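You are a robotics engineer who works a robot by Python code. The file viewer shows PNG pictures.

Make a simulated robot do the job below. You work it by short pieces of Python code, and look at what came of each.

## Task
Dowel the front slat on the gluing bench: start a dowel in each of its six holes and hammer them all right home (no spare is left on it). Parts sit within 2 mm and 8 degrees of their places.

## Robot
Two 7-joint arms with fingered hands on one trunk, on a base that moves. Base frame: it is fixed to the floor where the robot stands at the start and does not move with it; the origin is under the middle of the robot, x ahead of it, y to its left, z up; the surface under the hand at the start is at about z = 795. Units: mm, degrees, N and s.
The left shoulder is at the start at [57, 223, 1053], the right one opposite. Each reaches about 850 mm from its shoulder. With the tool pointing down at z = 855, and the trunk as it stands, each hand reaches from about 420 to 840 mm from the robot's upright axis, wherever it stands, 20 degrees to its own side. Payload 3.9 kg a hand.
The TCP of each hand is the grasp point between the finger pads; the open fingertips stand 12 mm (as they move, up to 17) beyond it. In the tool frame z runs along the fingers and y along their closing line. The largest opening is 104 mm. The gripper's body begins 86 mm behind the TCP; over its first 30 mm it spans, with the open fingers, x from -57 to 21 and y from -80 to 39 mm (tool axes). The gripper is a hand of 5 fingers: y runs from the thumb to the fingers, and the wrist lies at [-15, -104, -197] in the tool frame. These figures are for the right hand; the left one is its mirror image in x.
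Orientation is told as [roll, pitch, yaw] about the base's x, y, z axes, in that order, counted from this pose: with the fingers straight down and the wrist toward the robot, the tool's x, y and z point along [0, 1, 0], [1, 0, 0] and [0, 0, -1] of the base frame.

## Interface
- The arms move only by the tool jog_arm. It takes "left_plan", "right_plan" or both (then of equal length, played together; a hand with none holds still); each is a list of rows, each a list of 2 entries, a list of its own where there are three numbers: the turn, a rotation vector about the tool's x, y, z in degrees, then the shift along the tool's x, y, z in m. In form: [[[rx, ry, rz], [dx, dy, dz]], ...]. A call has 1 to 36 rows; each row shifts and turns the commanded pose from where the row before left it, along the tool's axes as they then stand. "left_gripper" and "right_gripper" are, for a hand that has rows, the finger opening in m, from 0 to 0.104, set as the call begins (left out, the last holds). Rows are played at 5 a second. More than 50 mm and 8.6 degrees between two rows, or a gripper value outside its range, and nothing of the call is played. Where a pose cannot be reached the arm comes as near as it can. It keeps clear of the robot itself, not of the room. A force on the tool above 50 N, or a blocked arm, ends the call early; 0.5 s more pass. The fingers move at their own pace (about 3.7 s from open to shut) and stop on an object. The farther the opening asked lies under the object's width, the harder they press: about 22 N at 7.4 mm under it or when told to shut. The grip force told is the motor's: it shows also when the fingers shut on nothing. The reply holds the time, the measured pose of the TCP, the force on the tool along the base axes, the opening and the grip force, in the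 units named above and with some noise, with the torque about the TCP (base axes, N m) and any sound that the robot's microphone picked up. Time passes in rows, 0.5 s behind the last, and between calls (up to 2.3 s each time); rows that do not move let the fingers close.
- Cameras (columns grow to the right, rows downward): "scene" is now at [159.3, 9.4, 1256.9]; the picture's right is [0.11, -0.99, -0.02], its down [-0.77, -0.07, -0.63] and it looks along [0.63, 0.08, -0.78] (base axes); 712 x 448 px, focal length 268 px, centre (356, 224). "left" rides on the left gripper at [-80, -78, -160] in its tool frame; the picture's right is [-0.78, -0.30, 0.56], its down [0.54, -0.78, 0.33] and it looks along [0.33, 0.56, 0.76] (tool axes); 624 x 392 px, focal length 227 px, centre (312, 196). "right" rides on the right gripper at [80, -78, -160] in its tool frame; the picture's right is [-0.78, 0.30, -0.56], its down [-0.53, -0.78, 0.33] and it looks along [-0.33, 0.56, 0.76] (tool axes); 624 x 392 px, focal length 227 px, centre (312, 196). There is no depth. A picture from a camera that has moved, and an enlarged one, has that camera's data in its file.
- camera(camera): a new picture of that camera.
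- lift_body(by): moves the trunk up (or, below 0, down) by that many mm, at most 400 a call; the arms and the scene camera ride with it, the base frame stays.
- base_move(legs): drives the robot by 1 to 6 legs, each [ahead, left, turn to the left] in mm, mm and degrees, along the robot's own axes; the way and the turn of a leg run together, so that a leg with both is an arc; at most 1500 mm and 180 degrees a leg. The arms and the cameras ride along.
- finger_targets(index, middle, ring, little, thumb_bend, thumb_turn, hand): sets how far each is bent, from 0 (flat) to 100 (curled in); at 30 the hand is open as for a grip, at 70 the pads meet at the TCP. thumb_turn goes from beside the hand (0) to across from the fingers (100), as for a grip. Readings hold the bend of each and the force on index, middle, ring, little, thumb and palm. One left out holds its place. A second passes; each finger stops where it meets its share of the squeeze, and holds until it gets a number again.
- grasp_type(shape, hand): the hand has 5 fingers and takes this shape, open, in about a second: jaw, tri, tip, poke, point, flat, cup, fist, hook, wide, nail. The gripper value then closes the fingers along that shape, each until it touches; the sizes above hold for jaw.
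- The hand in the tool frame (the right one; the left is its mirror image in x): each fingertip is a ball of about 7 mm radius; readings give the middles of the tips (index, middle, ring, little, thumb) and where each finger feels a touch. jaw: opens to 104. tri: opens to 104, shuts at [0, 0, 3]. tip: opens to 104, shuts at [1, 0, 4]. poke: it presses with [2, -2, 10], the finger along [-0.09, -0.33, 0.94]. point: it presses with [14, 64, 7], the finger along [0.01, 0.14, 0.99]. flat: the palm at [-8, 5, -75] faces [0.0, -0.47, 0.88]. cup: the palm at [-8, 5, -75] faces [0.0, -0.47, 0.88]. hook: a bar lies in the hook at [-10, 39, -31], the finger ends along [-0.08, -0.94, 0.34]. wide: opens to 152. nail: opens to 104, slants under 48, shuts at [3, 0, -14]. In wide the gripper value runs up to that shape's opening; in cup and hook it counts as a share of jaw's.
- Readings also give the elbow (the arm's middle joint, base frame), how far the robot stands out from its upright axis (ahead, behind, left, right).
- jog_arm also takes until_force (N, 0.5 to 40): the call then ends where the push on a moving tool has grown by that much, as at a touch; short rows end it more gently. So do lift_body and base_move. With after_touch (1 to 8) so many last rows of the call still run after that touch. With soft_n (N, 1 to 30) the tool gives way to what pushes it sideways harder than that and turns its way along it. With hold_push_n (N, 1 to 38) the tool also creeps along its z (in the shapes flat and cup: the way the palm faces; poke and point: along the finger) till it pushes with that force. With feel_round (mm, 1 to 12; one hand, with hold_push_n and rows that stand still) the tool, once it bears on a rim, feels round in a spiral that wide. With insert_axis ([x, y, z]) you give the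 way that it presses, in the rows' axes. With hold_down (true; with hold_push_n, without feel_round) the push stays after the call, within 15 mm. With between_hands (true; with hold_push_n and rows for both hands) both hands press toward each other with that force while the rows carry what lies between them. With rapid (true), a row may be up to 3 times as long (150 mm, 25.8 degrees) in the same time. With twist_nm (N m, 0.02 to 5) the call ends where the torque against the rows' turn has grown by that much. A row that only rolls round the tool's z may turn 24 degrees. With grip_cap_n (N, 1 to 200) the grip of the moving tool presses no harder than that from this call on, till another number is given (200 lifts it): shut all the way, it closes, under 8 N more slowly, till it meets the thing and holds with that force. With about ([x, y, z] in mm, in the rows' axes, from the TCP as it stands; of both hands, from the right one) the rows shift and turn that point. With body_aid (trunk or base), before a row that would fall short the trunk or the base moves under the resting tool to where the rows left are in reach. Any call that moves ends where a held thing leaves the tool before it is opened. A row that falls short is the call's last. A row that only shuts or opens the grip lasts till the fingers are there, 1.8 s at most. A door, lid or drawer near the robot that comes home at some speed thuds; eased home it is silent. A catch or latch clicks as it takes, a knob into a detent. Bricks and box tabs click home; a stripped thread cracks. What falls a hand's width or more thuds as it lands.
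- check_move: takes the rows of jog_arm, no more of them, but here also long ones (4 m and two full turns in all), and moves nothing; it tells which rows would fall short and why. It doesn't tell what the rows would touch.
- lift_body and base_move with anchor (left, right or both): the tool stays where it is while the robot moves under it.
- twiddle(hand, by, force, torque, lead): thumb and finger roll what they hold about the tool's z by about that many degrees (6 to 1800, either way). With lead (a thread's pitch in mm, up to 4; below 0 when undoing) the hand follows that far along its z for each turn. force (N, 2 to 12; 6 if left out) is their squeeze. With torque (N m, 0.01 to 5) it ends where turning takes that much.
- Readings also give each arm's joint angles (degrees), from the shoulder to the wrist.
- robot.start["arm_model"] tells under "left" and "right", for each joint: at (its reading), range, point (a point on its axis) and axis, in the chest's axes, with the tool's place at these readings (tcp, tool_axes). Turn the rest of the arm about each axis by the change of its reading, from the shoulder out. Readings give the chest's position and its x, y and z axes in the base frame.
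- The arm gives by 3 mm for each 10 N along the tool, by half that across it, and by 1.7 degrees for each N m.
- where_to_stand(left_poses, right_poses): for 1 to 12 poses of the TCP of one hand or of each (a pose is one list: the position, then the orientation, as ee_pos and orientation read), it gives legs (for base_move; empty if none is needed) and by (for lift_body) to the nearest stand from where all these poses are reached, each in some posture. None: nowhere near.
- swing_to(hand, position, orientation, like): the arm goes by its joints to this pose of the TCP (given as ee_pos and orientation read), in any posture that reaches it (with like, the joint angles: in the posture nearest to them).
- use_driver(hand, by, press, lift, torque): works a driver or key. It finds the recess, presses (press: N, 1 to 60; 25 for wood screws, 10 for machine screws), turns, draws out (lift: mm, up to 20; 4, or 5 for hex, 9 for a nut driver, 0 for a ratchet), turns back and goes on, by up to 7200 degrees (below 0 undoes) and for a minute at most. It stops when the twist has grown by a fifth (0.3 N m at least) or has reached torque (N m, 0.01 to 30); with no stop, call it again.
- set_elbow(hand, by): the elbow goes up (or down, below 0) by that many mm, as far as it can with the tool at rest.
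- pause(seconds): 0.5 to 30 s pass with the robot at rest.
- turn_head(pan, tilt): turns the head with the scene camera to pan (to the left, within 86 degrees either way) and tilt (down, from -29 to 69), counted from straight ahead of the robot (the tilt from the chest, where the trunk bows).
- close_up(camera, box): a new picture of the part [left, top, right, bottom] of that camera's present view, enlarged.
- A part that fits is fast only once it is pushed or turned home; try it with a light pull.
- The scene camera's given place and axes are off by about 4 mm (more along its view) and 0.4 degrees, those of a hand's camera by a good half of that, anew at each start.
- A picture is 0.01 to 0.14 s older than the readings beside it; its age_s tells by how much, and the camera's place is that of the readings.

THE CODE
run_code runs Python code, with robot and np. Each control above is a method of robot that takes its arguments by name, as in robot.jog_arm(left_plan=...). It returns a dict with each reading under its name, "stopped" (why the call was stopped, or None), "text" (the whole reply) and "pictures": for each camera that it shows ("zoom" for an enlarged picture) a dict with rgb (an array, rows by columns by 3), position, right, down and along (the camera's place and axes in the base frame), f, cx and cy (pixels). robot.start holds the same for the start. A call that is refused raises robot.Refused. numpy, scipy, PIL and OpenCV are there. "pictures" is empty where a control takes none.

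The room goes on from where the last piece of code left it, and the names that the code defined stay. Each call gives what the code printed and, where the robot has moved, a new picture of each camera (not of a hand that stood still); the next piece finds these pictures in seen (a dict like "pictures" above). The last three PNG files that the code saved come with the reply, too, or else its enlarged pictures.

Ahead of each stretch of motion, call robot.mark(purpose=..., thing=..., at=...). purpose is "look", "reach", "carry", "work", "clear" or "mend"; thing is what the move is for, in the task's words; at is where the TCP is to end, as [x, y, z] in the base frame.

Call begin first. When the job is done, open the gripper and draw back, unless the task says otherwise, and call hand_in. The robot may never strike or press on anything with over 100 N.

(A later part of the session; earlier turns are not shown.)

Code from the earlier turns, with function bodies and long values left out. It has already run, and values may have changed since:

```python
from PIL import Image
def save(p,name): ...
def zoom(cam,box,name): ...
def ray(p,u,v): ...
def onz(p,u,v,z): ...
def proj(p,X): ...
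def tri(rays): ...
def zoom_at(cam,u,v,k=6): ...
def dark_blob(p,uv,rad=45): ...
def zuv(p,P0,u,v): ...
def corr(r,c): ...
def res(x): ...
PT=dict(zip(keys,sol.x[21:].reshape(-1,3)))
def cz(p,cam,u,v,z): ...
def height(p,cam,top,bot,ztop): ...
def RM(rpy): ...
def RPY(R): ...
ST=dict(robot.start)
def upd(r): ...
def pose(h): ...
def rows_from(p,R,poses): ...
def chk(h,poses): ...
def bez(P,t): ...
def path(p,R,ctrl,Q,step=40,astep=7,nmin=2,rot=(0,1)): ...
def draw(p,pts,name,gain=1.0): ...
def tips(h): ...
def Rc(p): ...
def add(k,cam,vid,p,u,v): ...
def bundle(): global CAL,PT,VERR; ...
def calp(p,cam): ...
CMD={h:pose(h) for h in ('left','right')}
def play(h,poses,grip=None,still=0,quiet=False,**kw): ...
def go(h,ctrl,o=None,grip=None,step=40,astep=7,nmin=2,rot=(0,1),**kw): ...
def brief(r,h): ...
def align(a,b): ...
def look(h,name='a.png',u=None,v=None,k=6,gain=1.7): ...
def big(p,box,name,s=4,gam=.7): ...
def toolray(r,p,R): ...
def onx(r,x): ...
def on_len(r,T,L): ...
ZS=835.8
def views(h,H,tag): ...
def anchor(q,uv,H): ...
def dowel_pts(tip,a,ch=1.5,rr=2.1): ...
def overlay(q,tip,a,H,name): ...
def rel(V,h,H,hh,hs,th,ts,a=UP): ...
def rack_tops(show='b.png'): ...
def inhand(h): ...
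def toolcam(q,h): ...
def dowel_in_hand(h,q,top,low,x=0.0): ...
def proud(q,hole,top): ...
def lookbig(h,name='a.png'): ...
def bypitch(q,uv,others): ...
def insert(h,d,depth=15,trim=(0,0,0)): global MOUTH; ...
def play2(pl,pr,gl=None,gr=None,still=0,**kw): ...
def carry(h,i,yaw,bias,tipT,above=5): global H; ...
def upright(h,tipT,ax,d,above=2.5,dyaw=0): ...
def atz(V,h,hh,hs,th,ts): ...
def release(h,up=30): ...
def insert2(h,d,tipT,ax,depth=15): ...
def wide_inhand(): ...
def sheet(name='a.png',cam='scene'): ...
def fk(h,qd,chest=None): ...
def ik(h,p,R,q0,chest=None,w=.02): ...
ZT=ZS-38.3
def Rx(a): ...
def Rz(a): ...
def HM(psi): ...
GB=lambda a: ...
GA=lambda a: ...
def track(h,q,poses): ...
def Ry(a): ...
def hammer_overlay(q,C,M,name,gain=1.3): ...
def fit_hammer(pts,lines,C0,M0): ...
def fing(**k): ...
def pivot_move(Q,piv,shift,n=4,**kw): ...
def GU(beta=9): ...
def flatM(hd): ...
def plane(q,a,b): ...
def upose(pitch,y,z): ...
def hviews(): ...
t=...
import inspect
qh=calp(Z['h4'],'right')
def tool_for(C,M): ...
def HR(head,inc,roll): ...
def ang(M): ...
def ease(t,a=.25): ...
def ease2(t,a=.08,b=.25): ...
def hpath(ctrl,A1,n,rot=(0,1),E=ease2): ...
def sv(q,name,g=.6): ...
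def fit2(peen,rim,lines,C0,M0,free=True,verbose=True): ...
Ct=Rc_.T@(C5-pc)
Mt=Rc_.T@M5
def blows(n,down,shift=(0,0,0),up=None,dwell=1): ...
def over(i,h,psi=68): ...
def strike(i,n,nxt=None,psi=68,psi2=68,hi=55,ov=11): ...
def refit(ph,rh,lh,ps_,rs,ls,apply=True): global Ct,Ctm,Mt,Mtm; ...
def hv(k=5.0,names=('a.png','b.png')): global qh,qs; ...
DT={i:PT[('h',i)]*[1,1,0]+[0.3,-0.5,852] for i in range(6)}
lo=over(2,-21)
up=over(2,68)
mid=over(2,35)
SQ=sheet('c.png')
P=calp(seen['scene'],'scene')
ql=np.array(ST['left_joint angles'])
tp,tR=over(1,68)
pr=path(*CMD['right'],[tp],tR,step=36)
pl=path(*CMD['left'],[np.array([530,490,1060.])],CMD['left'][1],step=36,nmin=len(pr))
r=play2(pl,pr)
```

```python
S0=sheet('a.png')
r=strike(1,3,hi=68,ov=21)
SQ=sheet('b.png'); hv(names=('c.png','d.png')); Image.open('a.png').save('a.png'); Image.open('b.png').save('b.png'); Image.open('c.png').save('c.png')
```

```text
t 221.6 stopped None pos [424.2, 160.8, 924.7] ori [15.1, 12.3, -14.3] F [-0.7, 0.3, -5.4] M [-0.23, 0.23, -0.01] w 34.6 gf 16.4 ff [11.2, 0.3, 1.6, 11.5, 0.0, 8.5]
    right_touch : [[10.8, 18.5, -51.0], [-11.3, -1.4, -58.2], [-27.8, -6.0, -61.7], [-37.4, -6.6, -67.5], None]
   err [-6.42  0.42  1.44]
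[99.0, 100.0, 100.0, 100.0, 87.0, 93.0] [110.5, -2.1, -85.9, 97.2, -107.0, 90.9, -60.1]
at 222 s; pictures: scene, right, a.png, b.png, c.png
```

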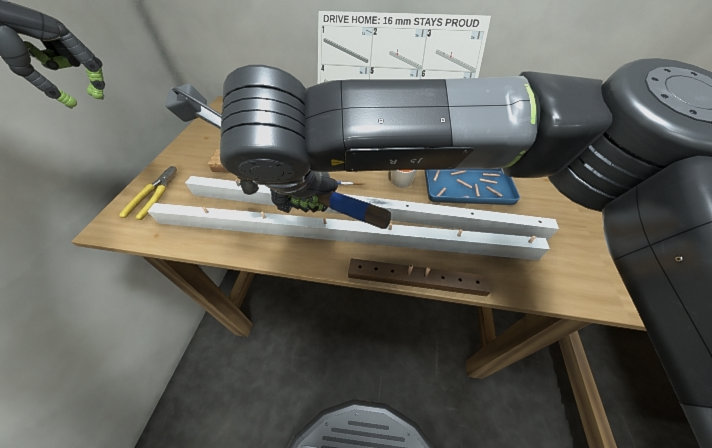

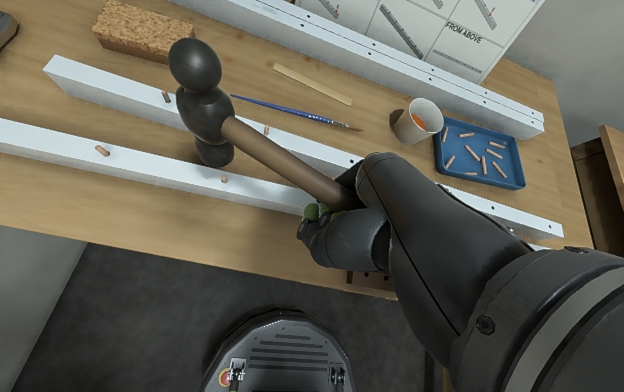

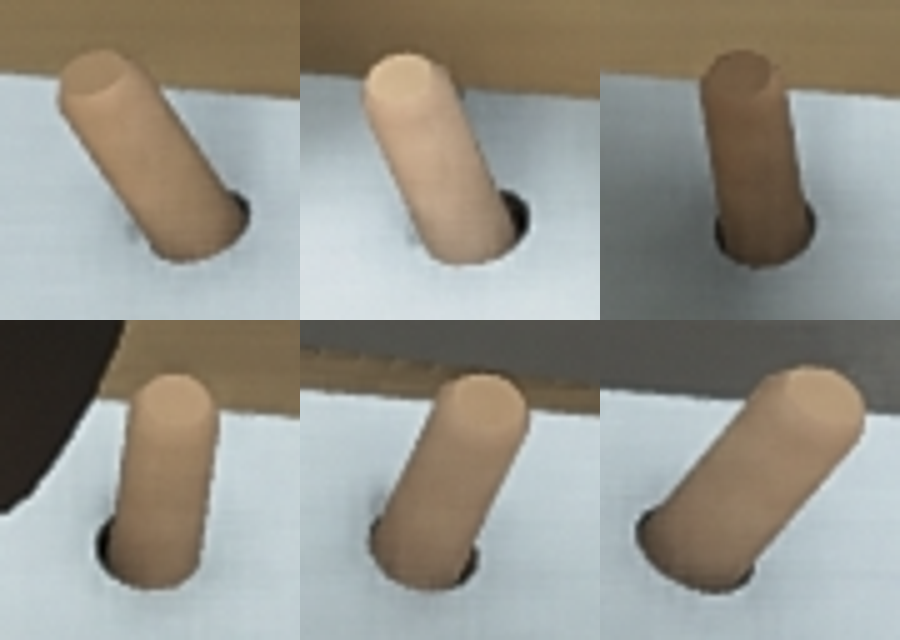

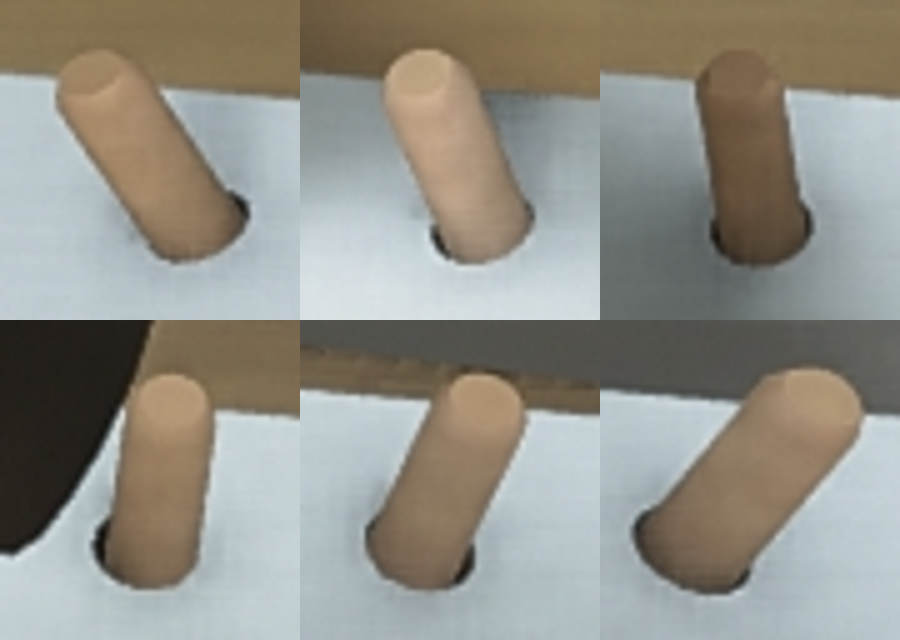

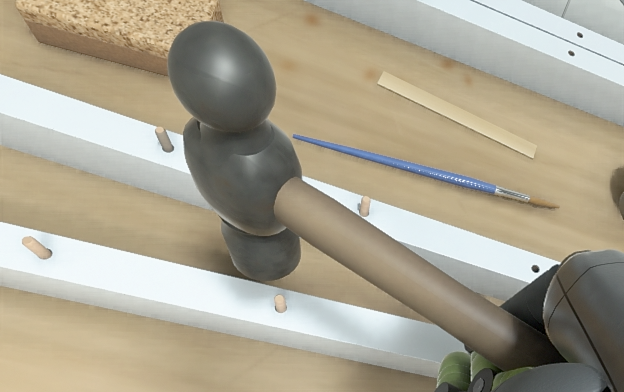

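```python
import types
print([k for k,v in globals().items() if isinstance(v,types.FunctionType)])
for psi in (70,72,74):
    print(psi,chk('right',[over(0,68,psi),over(0,20,psi),over(0,-21,psi)]))
    tp,tR=over(0,-15,psi); print('   thumb',(tp+tR@[9,16.5,-13]).round(),'knuckles',[(tp+tR@x).round() for x in ([8,30,-34],[-11,30,-33],[-29,30,-36],[-48,27,-44])])
```

```text
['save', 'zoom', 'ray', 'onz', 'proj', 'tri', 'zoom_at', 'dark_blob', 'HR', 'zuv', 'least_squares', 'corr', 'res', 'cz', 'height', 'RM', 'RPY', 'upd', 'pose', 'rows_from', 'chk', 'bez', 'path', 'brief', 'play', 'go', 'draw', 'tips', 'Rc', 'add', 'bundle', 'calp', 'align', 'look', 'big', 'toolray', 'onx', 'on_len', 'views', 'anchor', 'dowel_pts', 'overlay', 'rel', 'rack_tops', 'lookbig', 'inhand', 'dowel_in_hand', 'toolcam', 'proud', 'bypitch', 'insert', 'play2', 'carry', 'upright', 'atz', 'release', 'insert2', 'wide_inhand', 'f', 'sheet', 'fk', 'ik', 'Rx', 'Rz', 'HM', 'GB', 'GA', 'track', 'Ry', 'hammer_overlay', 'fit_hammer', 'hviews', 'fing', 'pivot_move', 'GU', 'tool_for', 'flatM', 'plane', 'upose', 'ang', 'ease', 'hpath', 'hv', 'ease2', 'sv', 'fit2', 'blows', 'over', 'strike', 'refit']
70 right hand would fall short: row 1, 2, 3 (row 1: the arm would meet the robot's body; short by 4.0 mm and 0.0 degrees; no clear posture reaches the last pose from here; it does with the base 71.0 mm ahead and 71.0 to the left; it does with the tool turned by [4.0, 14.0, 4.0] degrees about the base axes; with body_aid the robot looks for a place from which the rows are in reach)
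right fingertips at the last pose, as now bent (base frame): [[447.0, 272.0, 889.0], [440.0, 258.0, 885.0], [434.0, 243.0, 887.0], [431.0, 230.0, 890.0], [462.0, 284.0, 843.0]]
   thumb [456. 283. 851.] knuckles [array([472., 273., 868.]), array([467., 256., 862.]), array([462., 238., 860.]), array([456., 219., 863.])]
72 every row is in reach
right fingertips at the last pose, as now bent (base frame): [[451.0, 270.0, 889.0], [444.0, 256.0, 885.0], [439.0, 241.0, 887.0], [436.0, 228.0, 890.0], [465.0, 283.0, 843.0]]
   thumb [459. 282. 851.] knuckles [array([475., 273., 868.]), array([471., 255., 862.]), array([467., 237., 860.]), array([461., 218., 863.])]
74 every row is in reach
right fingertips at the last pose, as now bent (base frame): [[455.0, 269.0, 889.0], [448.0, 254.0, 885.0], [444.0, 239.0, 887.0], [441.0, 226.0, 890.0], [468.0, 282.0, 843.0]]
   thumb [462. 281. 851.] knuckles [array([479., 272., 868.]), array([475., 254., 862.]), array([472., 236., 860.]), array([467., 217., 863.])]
at 222 s; pictures: scene
```

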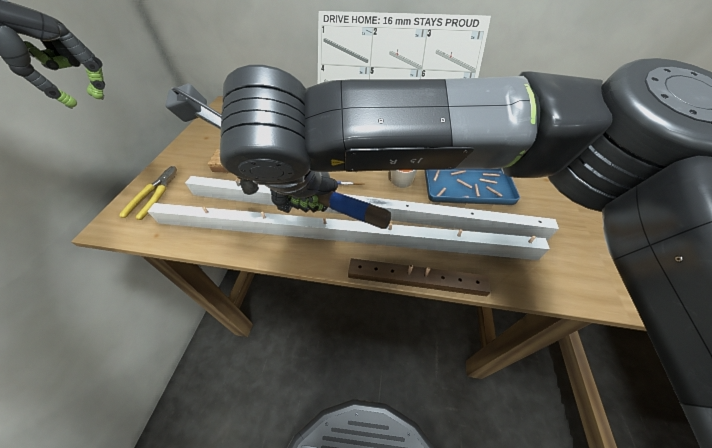

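```python
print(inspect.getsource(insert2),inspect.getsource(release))
def over(i,h,psi=68):
    inc=4.5 if i==0 else 2
    return tool_for(DT[i]+[0,0,50+h]+Rz(psi)@[50*np.sin(np.radians(inc)),0,0],HR(psi,inc,91))
DT[0]=DT[0]+[1.5,-1,0]
tp,tR=over(0,68,74)
t=chk('right',[(tp,tR),over(0,-21,74)]); print(t); assert t.startswith('every')
robot.mark(purpose='carry',thing='hammer',at=[float(x) for x in tp])
r=go('right',[tp],tR,step=36); print(r['right_joint angles'])
hv(); sv(zoom_at('left',450,180,k=3),'b.png',.7)
```

```text
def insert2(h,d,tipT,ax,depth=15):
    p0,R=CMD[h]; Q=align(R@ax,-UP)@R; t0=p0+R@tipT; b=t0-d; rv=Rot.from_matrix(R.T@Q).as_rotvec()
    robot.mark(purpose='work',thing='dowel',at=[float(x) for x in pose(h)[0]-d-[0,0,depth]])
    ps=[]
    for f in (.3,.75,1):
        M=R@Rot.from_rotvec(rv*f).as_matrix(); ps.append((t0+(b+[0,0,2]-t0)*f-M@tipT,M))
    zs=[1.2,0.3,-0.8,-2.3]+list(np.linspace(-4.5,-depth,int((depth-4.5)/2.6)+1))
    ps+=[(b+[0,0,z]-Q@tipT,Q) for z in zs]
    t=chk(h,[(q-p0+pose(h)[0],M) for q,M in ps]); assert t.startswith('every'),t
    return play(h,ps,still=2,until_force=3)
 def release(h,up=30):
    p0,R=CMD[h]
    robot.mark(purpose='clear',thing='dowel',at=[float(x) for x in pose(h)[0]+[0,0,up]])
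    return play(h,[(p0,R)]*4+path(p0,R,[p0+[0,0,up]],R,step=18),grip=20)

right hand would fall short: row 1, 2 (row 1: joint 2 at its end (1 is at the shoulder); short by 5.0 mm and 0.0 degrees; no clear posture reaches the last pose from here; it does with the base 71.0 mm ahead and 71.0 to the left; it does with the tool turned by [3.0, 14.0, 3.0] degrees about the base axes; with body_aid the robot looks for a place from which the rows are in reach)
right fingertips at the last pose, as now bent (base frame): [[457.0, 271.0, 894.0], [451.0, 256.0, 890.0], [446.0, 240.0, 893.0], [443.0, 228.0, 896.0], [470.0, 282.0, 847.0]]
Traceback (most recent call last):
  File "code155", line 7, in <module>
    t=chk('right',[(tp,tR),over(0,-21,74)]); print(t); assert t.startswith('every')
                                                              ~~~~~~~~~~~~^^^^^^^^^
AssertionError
at 222 s; pictures: scene
```

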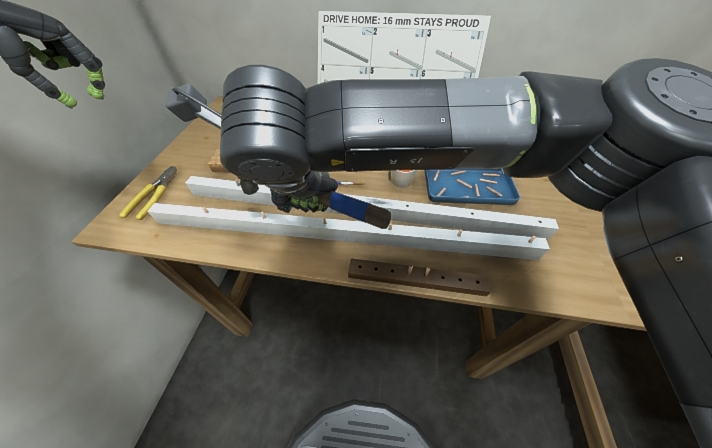

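```python
def ov0(h,psi,inc,roll,dy=0):
    M=HR(psi,inc,roll); return tool_for(DT[0]+[0,dy,h]-50*M[:,1],M)
for psi,inc,roll in ((74,2,90),(75,3,89),(76,4,89),(78,5,89),(76,3,88),(80,6,89)):
    res_=[chk('right',[ov0(68,psi,inc,roll,dy),ov0(-21,psi,inc,roll,dy)])[:5] for dy in (0,4,8,12)]
    tp,tR=ov0(-17,psi,inc,roll); K=[tp+tR@x for x in ([9,16.5,-13],[8,30,-34],[-11,30,-33],[-29,30,-36],[-48,27,-44])]
    print(psi,inc,roll,res_,'clear',[round(float(np.linalg.norm(k-DT[1])-11),1) for k in K],'thumb',K[0].round())
```

```text
74 2 90 ['every', 'every', 'right', 'right'] clear [29.1, 16.2, 4.6, 10.9, 29.8] thumb [464. 280. 849.]
75 3 89 ['every', 'every', 'right', 'right'] clear [27.6, 16.5, 3.7, 9.7, 29.0] thumb [466. 280. 851.]
76 4 89 ['every', 'right', 'right', 'right'] clear [26.4, 17.4, 3.9, 9.2, 28.5] thumb [467. 280. 853.]
78 5 89 ['every', 'right', 'right', 'right'] clear [24.2, 18.4, 3.9, 8.5, 27.8] thumb [471. 279. 854.]
76 3 88 ['every', 'every', 'right', 'right'] clear [26.1, 15.6, 1.8, 8.2, 28.0] thumb [468. 279. 851.]
80 6 89 ['every', 'right', 'right', 'right'] clear [22.4, 20.0, 5.5, 9.1, 27.9] thumb [474. 279. 856.]
at 222 s; pictures: scene
```

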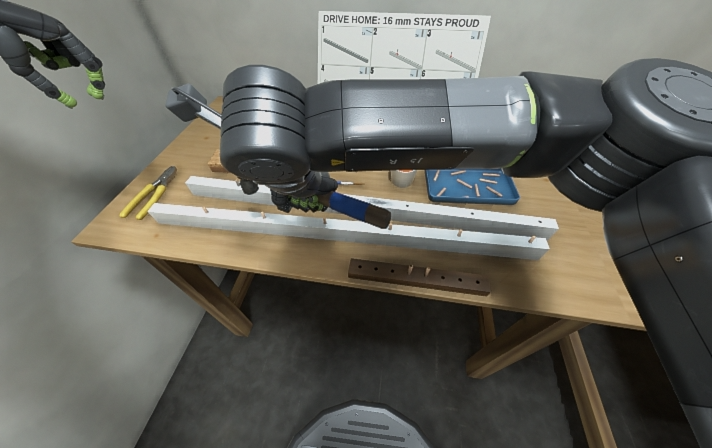

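```python
def over(i,h,psi=68):
    M=HR(psi,2,92); return tool_for(DT[i]+[0,0,h]-50*M[:,1],M)
tp,tR=over(0,68,66)
robot.mark(purpose='carry',thing='hammer',at=[float(x) for x in tp])
b0=np.array(ST['robot x, y, heading']); p0={h:pose(h) for h in CMD}
r=upd(robot.base_move(legs=[[0,50,0]])); brief(r,'right'); b1=np.array(r['robot x, y, heading']); print(b0,b1)
Rb=Rz(b1[2]-b0[2])
for h in CMD: CMD[h]=(Rb@(CMD[h][0]-[b0[0],b0[1],0])+[b1[0],b1[1],0],Rb@CMD[h][1]); print(h,pose(h)[0]-CMD[h][0])
t=chk('right',[(tp,tR),over(0,-21,66)]); print(t)
if t.startswith('every') and not r['stopped']:
    r=go('right',[tp],tR,step=30); print(r['right_joint angles'])
hv(); sv(zoom_at('left',450,150,k=3),'b.png',.7)
```

```text
t 223.2 stopped None pos [425.1, 209.3, 925.2] ori [15.1, 12.2, -14.4] F [-0.8, -0.3, -5.0] M [-0.23, 0.24, 0.02] w 34.6 gf 16.6 ff [11.1, 0.3, 1.5, 11.7, 0.0, 8.5]
    right_touch : [[10.4, 19.5, -51.5], None, [-28.0, -5.7, -62.4], [-37.1, -6.9, -68.6], None]
[-1.2  1.8  0. ] [ 0.1 48.8 -0.1]
left [-7.15  2.33  0.  ]
right [-7.09  2.68  1.94]
every row is in reach
right fingertips at the last pose, as now bent (base frame): [[435.0, 275.0, 890.0], [427.0, 261.0, 886.0], [420.0, 247.0, 888.0], [416.0, 234.0, 890.0], [451.0, 286.0, 844.0]]
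t 224.5 stopped None pos [424.1, 288.9, 923.0] ori [14.6, 10.3, -16.0] F [0.5, 0.1, -3.9] M [-0.25, 0.24, 0.04] w 34.6 gf 16.3 ff [11.0, 0.2, 1.5, 11.6, 0.0, 8.5]
    right_touch : [[10.4, 18.9, -51.3], None, [-28.2, -6.1, -61.2], [-37.4, -6.9, -67.9], None]
   err [-7.17  3.48  0.51]
[114.8, -16.8, -89.7, 80.3, -104.8, 87.9, -60.1]
at 225 s; pictures: scene, right, left, a.png, b.png
```

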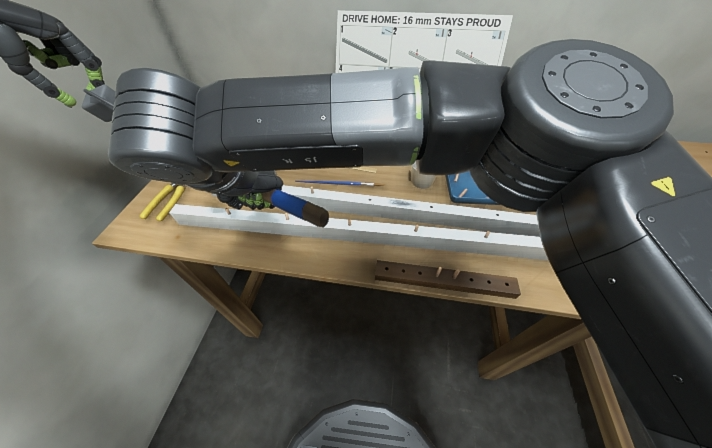

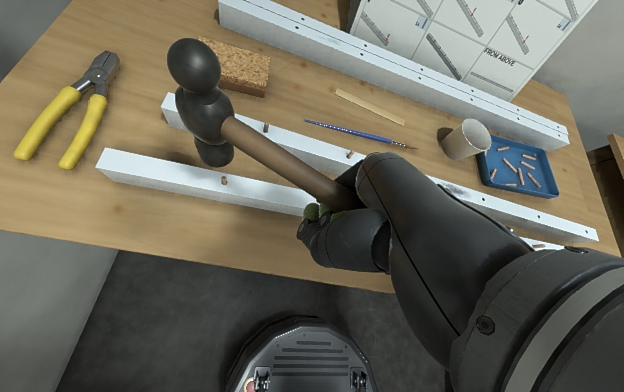

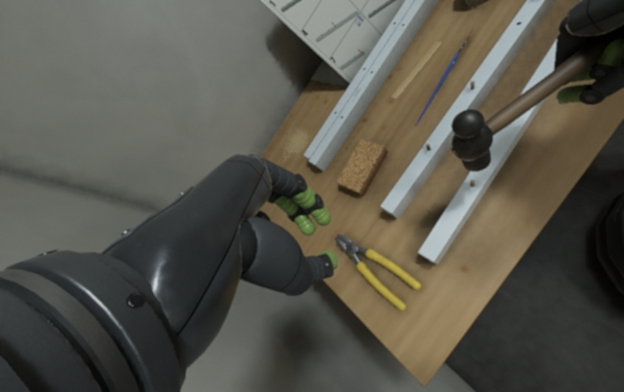

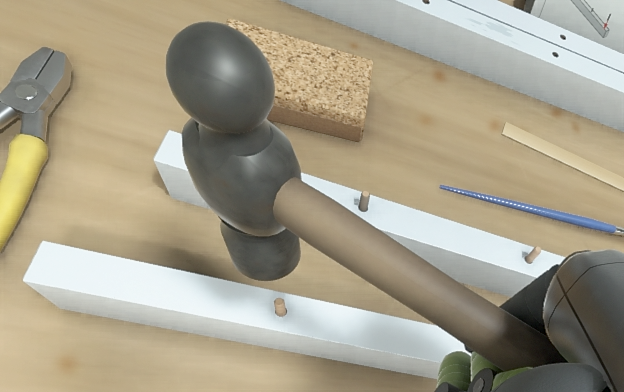

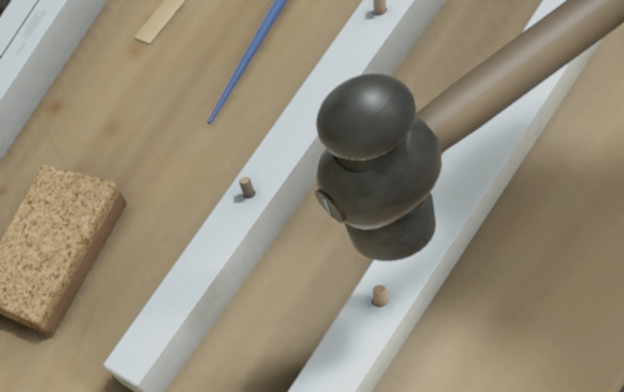

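```python
qs=calp(zoom_at('left',450,150,k=3),'left')
C,M=refit([(166,60),(206,22),(274,90),(236,132),(252,41),(186,110)],[(233,258),(247,275),(266,281),(287,275),(300,258)],[(302,206),(500,336)],[(316,121),(372,73),(415,109),(360,160)],[(352,243),(368,256),(390,260),(418,251),(435,228)],[(440,121),(580,27)],apply=True)
print('hole',onz(qh,282,311,ZS),onz(qs,379,303,ZS),'top',onz(qh,279,303,852),onz(qs,380,290,852),DT[0])
print(over(0,68,66)[0]-CMD['right'][0],RPY(over(0,68,66)[1]),RPY(CMD['right'][1]),ST['chest position'],ST['chest axes'])
```

```text
C [487.63 376.74 969.41] ang [64.63  4.06 89.74] face [485.91 373.64 919.54] r [12.5 13.6] rms 0.99
hole [492.98 374.59 835.8 ] [489.86 374.36 835.8 ] top [491.42 374.92 852.  ] [489.39 373.83 852.  ] [493.01 372.21 852.  ]
[ 9.37 -2.84 -3.7 ] [ 16.84   8.23 -14.55] [ 15.15  10.79 -16.32] [21.1, 52.8, 1058.2] [[0.9857, -0.001, -0.1687], [0.0004, 1.0, -0.0034], [0.1687, 0.0033, 0.9857]]
at 225 s; pictures: 663_zoom.png
```

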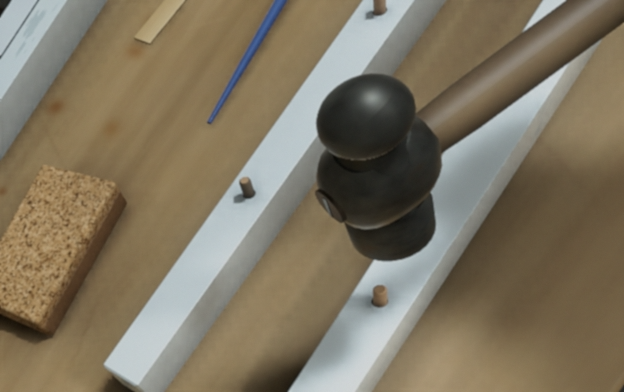

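```python
r=blows(3,89,(4,0.5,0))
SQ=sheet('c.png'); hv(names=('a.png','d.png')); sv(zoom_at('left',470,175,k=6),'b.png',.7); Image.open('c.png').save('c.png');Image.open('a.png').save('a.png')
```

```text
t 227.2 stopped None pos [424.3, 291.4, 925.7] ori [14.9, 10.2, -16.2] F [0.4, -1.0, -4.3] M [-0.22, 0.2, 0.0] w 34.7 gf 12.2 ff [10.0, 0.4, 0.9, 8.1, 0.1, 5.7]
    right_touch : [[11.6, 19.2, -50.9], [-9.6, -0.9, -58.6], [-27.8, -6.1, -63.8], [-36.7, -4.5, -64.4], None]
   err [-10.97   5.48   3.21]
[[5.2, -3.9, -57.6], [-10.2, -7.0, -57.1], [-25.3, -10.1, -62.5], [-36.6, -9.4, -63.9], [9.4, 16.3, -13.3]] [99.0, 100.0, 100.0, 98.0, 87.0, 93.0]
at 227 s; pictures: scene, right, b.png, c.png, a.png
```

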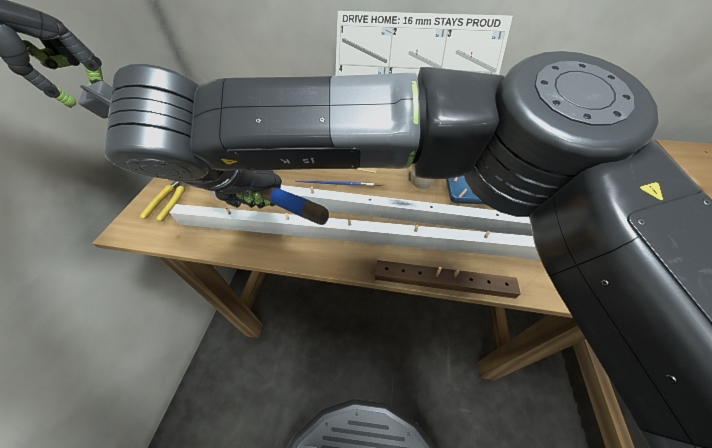

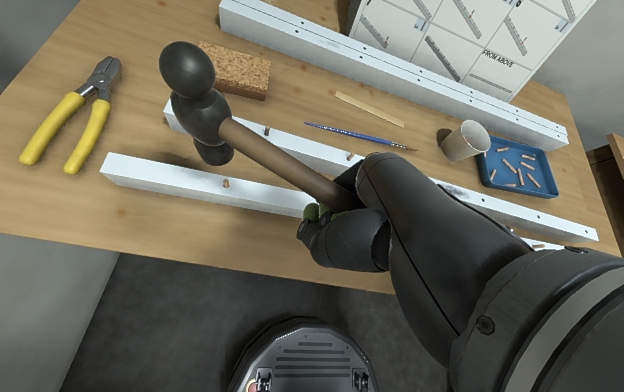

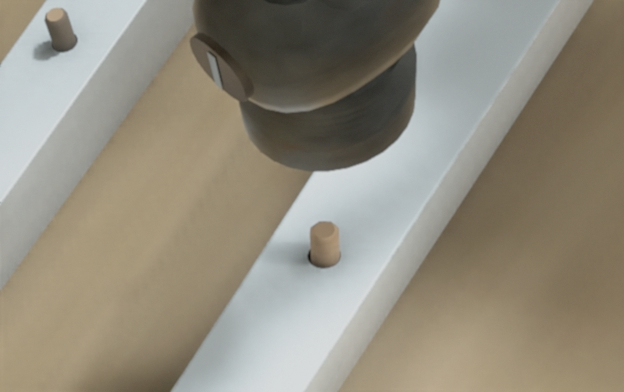

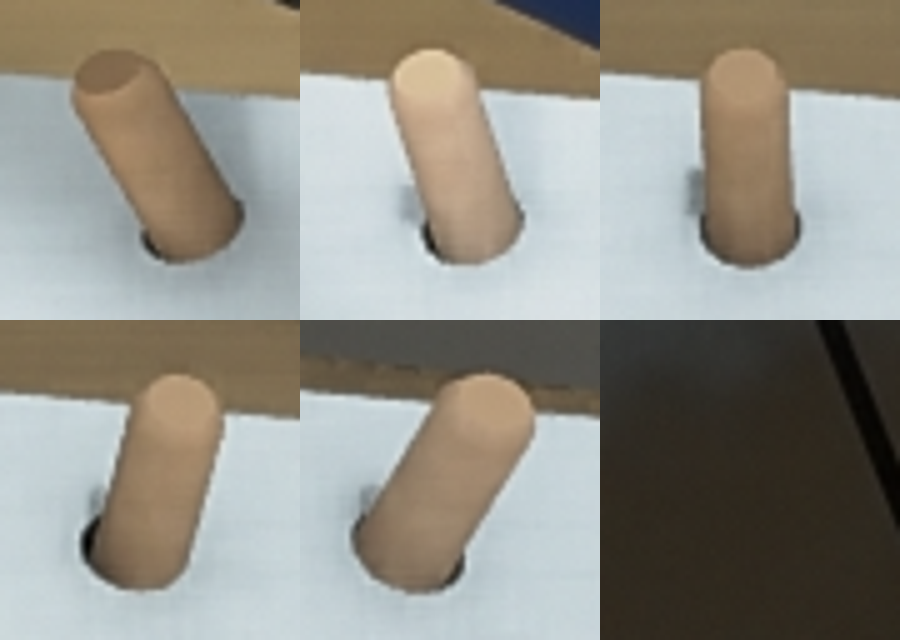

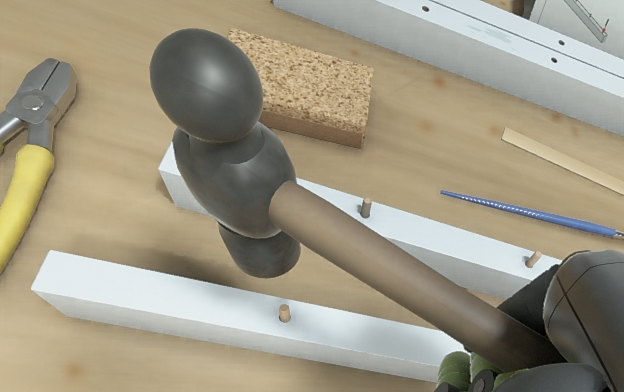

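```python
pc,Rr=CMD['right']; Rn=Rz(2)@Rr
face=pc+Rr@(Ct+50*Mt[:,1])
tp=DT[3]+[-7,2,68]-Rn@(Ct+50*Mt[:,1])
RL=RM([0,0,-30]); gl=PT[('h',0)]*[1,1,0]+[0,0,850]-RL@[0,3.8,0]
pr=path(pc,Rr,[tp],Rn,step=42); pl=path(*CMD['left'],[gl+[5,10,150],gl+[0,0,25]],RL,step=42,nmin=len(pr))
print(len(pr),len(pl),tp,chk('left',[(gl,RL)])[:40],chk('right',[(tp,Rn)])[:40])
robot.mark(purpose='carry',thing='hammer',at=[float(x) for x in tp])
r=play2(pl,pr); print(r['left_elbow'],r['stands out'])
hv(); ql=calp(zoom_at('left',312,215,k=3),'left'); sv(ql,'c.png',.7)
```

```text
13 13 [426.27 -94.46 922.95] every row is in reach
left fingertips at every row is in reach
right fingertips a
t 230.5 stopped None pos [482.0, 377.9, 875.4] ori [0.0, -0.1, -29.9] F [0.1, 0.3, -0.2] M [0.01, 0.0, 0.01] w 19.9 gf 0.1 ff [0.0, 0.0, 0.0, 0.1, 0.0, 0.0]
   err [-5.92  2.29  0.4 ]
t 230.5 stopped None pos [419.7, -90.9, 927.5] ori [14.6, 10.2, -14.2] F [0.7, 0.2, -3.7] M [-0.25, 0.18, 0.02] w 34.7 gf 13.8 ff [10.1, 0.5, 0.9, 9.1, 0.0, 6.7]
    right_touch : [[11.7, 19.0, -50.8], [-9.5, -0.1, -58.0], [-28.0, -5.6, -64.3], [-37.0, -4.5, -64.0], None]
   err [-6.57  3.56  4.55]
[135.9, 588.5, 1024.5] [539.0, 423.0, 612.0, 541.0]
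at 230 s; pictures: scene, right, left, a.png, b.png, c.png
```

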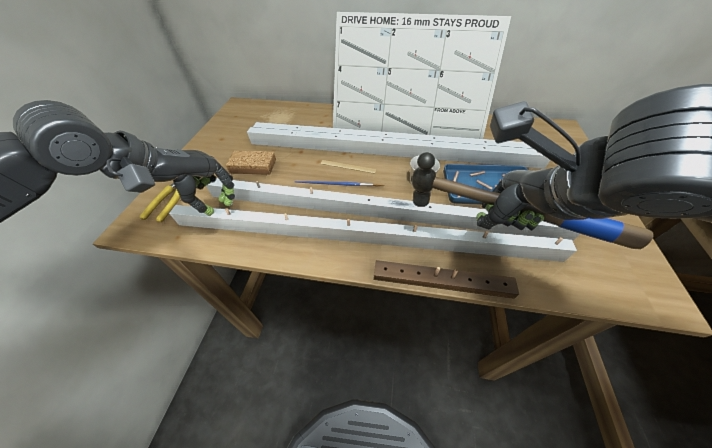

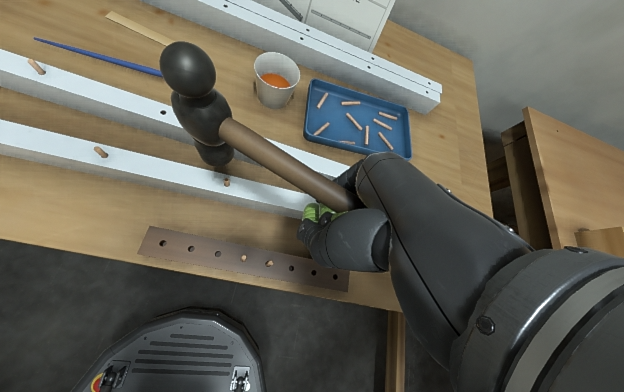

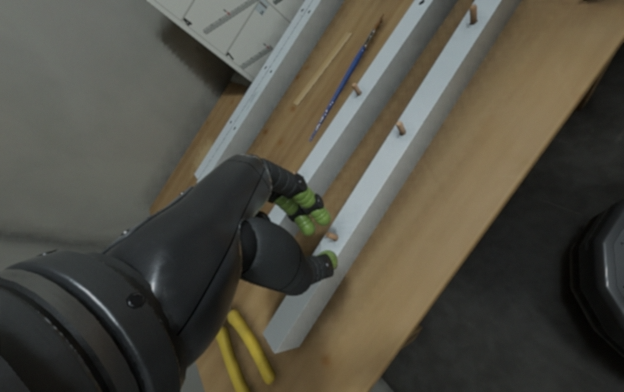

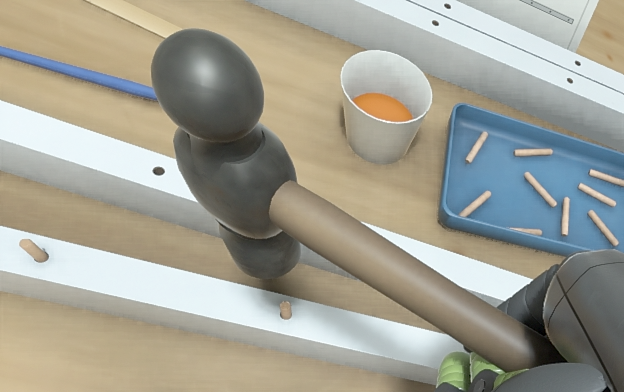

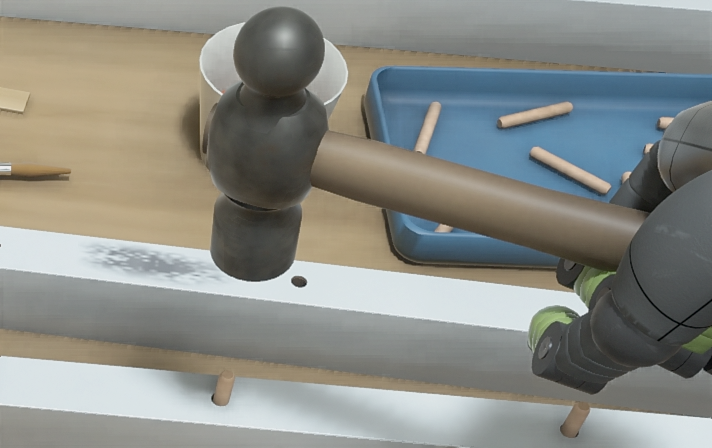

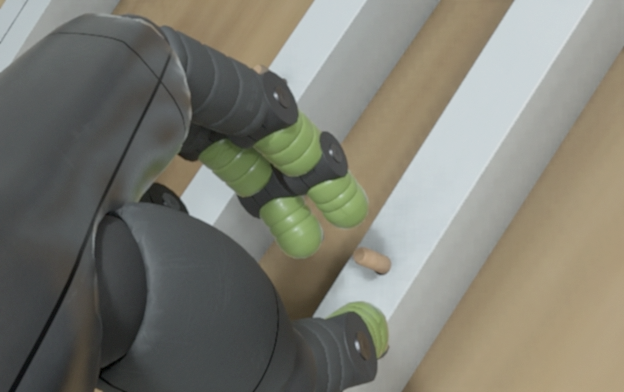

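```python
p,R=pose('left'); d=onz(ql,361,255,852); d2=onz(ql,383,266,ZS); print(d,d2,R.T@(d-p),R.T@(d2-p))
C,M=refit([(151,66),(191,28),(263,98),(224,141),(238,47),(171,117)],[(234,256),(248,273),(267,279),(288,273),(300,256)],[(298,209),(500,337)],[(234,52),(279,7),(325,52),(279,98)],[(211,254),(225,275),(250,282),(277,277),(294,258)],[(335,161),(610,238)])
print('hole',onz(qh,286,314,ZS),onz(qs,219,400,ZS),DT[3])
V=views('left',PT[('h',0)],'pull0')
```

```text
[490.53 374.21 852.  ] [491.05 375.02 835.8 ] [ 1.05  9.19 23.42] [ 2.02  9.21 39.62]
C [477.41   0.89 973.09] ang [68.58  2.75 94.28] face [480.01  -2.69 923.29] r [12.5 13.6] rms 0.44
hole [484.67  -4.09 835.8 ] [484.39  -5.49 835.8 ] [484.79  -6.39 852.  ]
left hole expected [623.06 355.94]
scene hole expected [500.54 380.98]
at 230 s; pictures: a.png, b.png
```

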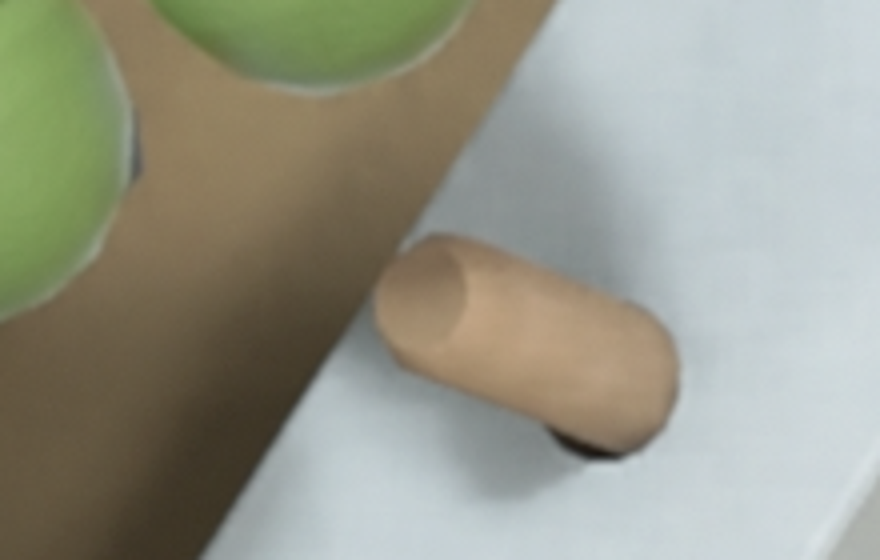

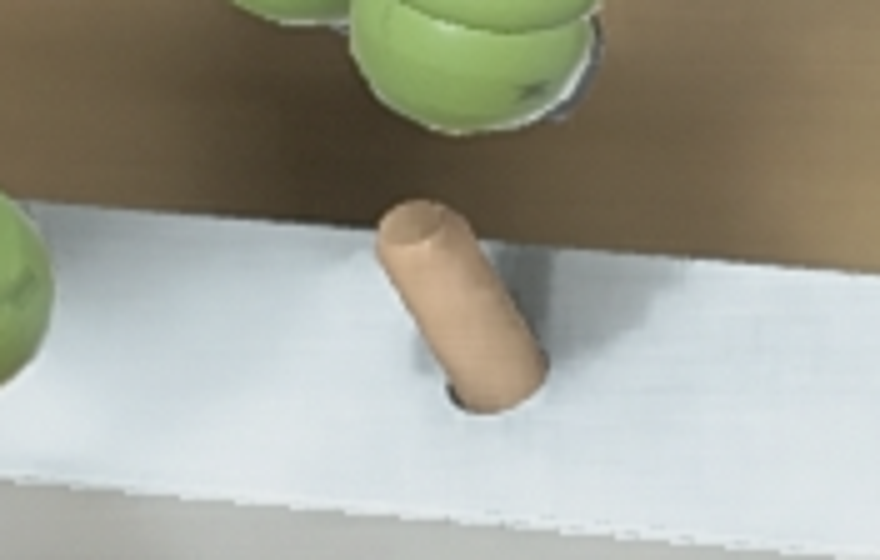

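```python
pc,Rl=CMD['left']; s=Rl@[1.3,5.4,0]
robot.mark(purpose='reach',thing='dowel',at=[float(x) for x in p+s-[0,0,24.5]])
r=go('left',[pc+s-[0,0,5],pc+s-[0,0,24.5]],step=9)
V=views('left',PT[('h',0)],'pull1'); p,R=pose('left'); print(R.T@(np.array([490.7,374.4,852])-p))
```

```text
t 231.7 stopped None pos [486.8, 377.6, 848.6] ori [0.0, 0.0, -29.9] F [0.6, -0.5, -0.9] M [-0.01, -0.02, 0.04] w 19.9 gf 0.0 ff [0.0, 0.0, 0.0, 0.0, 0.1, 0.1]
   err [-6.44  3.57 -1.9 ]
left hole expected [659.71 365.6 ]
scene hole expected [501.43 380.94]
[-0.83  4.98 -3.4 ]
at 232 s; pictures: scene, left, a.png, b.png
```

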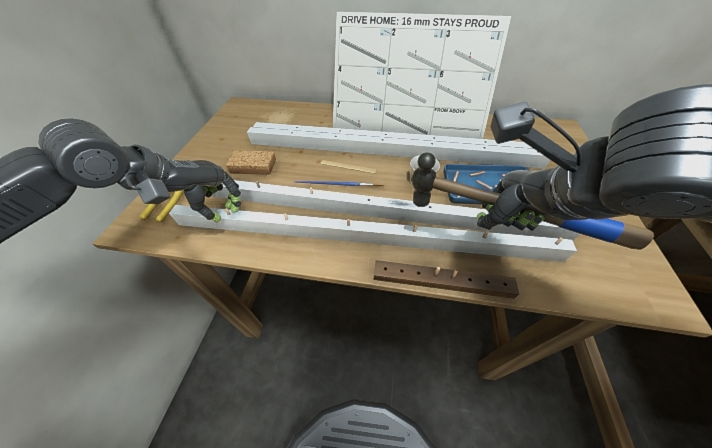

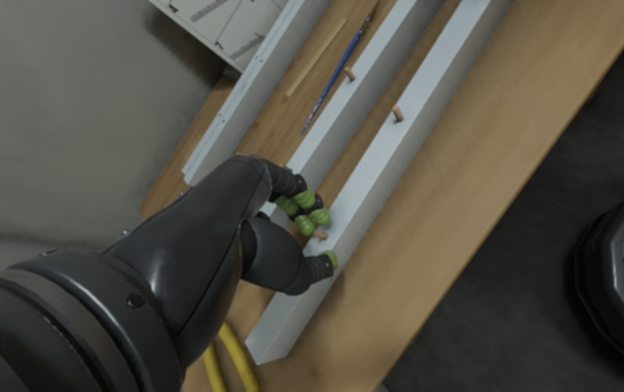

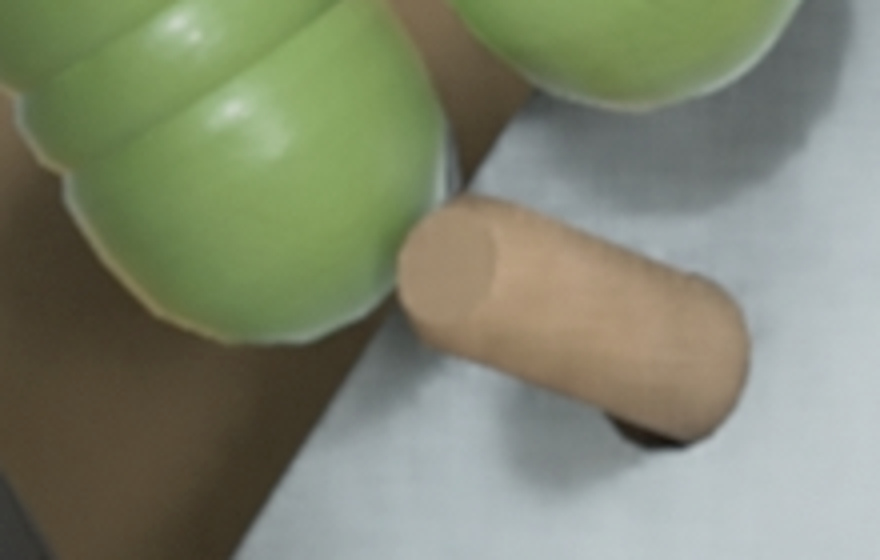

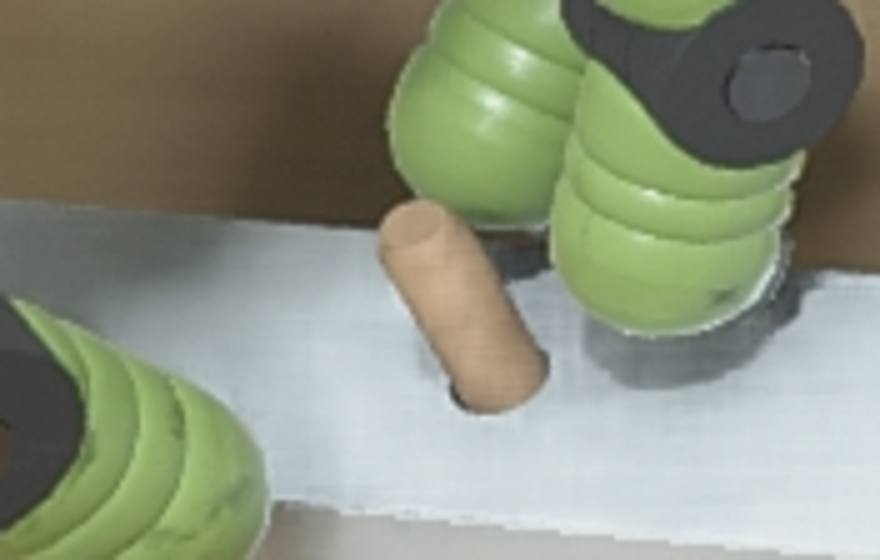

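```python
pc,Rl=CMD['left']; g=pc+Rl@[-0.6,0.6,-0.8]
r=play('left',[(g,Rl)],grip=0,still=9,grip_cap_n=2); print(r['left_fingertips'])
V=views('left',PT[('h',0)],'pull2'); Image.open('b.png').save('c.png')
if r['left_finger forces'][4]>0.7:
    robot.mark(purpose='work',thing='dowel',at=[float(x) for x in pose('left')[0]+[0,0,4]])
    r=play('left',[(g+[0,0,z],Rl) for z in (1,2,3,4)],still=2,until_force=2)
    V=views('left',PT[('h',0)],'pull3')
```

```text
t 233.8 stopped None pos [487.4, 375.6, 849.6] ori [0.0, -0.1, -29.9] F [0.0, 0.4, -0.3] M [-0.01, 0.01, 0.01] w 0.1 gf 2.0 ff [1.3, 1.4, 0.0, 0.0, 1.1, 0.0]
    left_mean force : [0.02, 0.02, 0.0]
    left_touch : [[-2.4, 6.1, 3.3], [2.9, 6.3, 0.6], None, None, [-0.3, 2.8, 2.2]]
   err [-6.06  2.39 -1.7 ]
[[-9.2, 5.7, 3.9], [8.6, 2.8, 3.4], [24.2, -5.4, -57.9], [36.9, -8.3, -64.9], [0.4, -3.3, 2.1]]
left hole expected [659.46 365.82]
scene hole expected [501.31 381.04]
t 235.2 stopped None pos [486.7, 375.1, 855.7] ori [0.0, -0.1, -29.9] F [0.0, 0.6, -0.4] M [0.01, 0.03, -0.01] w 0.1 gf 2.0 ff [1.2, 1.3, 0.0, 0.1, 0.9, 0.0]
    left_mean force : [-0.27, 0.09, 0.0]
    left_touch : [[-2.9, 7.3, 3.1], [2.9, 6.1, 1.1], None, None, [0.9, 3.4, 2.0]]
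   err [-6.76  1.89  0.4 ]
left hole expected [652.97 359.44]
scene hole expected [497.35 376.88]
at 235 s; pictures: scene, left, c.png, a.png, b.png
```

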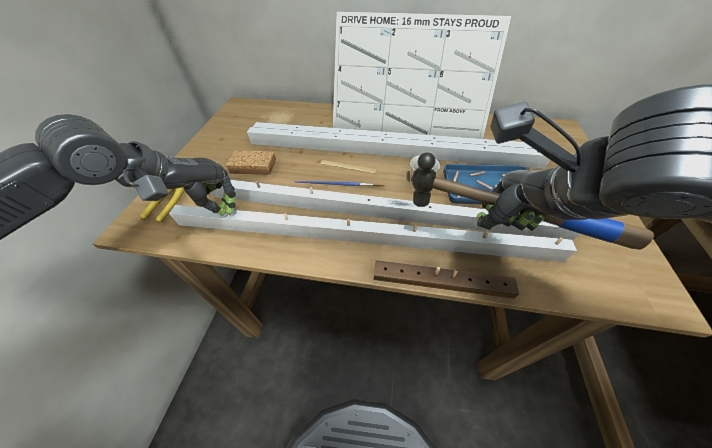

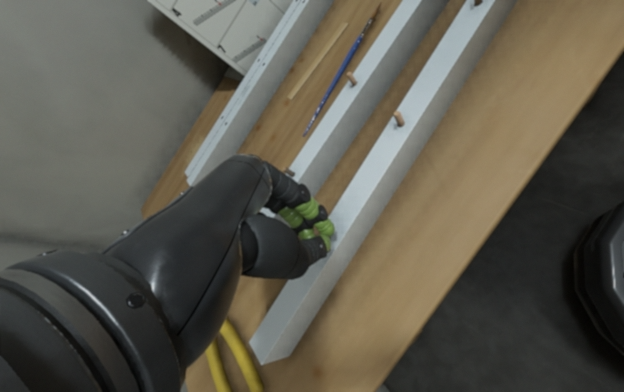

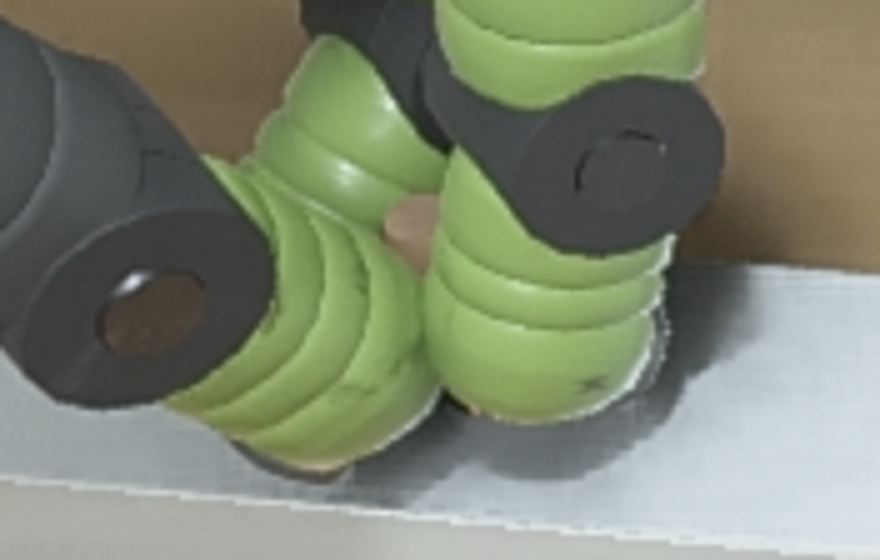

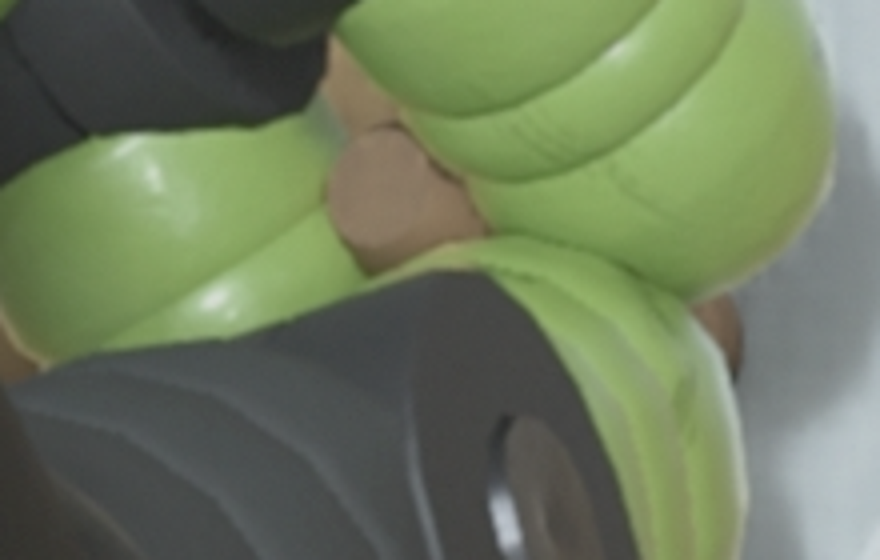

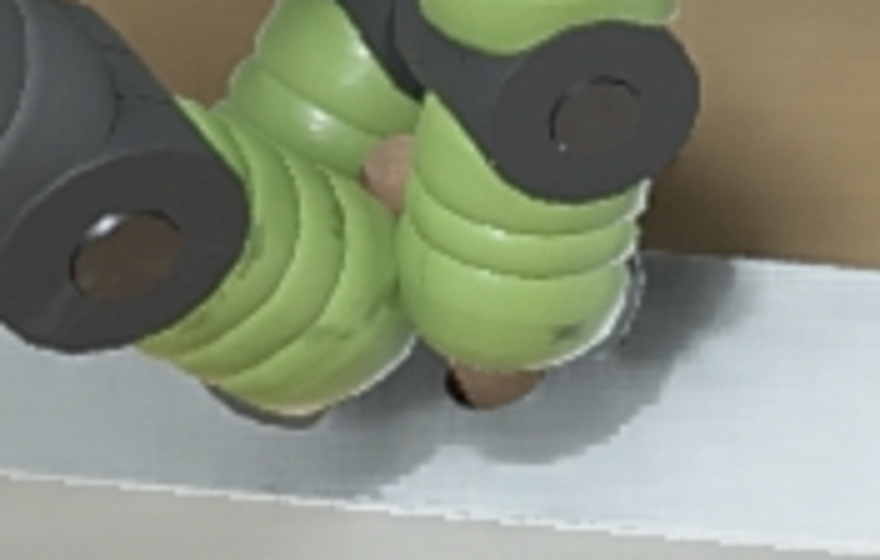

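```python
def crop(cam,Hh,half=14,out=300,gam=.8):
    P=calp(robot.camera(camera=cam)['pictures'][cam],cam); z=zoom_at(cam,*proj(P,Hh+[0,0,6])); q=calp(z,cam); c=proj(q,Hh+[0,0,6]).astype(int)
    w=int(half*q['f']/((Hh-q['position'])@np.array(q['along']))); box=(c[0]-w,c[1]-w,c[0]+w,c[1]+w); s=out/(2*w)
    im=Image.fromarray((255*(z['rgb']/255.)**gam).astype(np.uint8)).crop(box).resize((out,out),Image.BICUBIC)
    q['f']*=s; q['cx']=(q['cx']-box[0])*s; q['cy']=(q['cy']-box[1])*s; q['rgb']=np.array(im); return q
REF=np.array([568,215,836.])
rows=[[crop('scene',H_) for H_ in (PT[('h',1)],PT[('h',2)],PT[('h',3)],REF)],[crop('left',PT[('h',1)]),crop('right',PT[('h',2)]),crop('right',PT[('h',3)]),crop('left',REF)]]
Image.fromarray(np.vstack([np.hstack([q['rgb'] for q in rw]) for rw in rows])).save('a.png')
P=calp(robot.camera(camera='scene')['pictures']['scene'],'scene')
sv(zoom_at('scene',420,75,k=3.3),'b.png',1)
sv(zoom_at('right',358,118,k=4.5),'c.png',1)
```

```text
at 235 s; pictures: a.png, b.png, c.png
```

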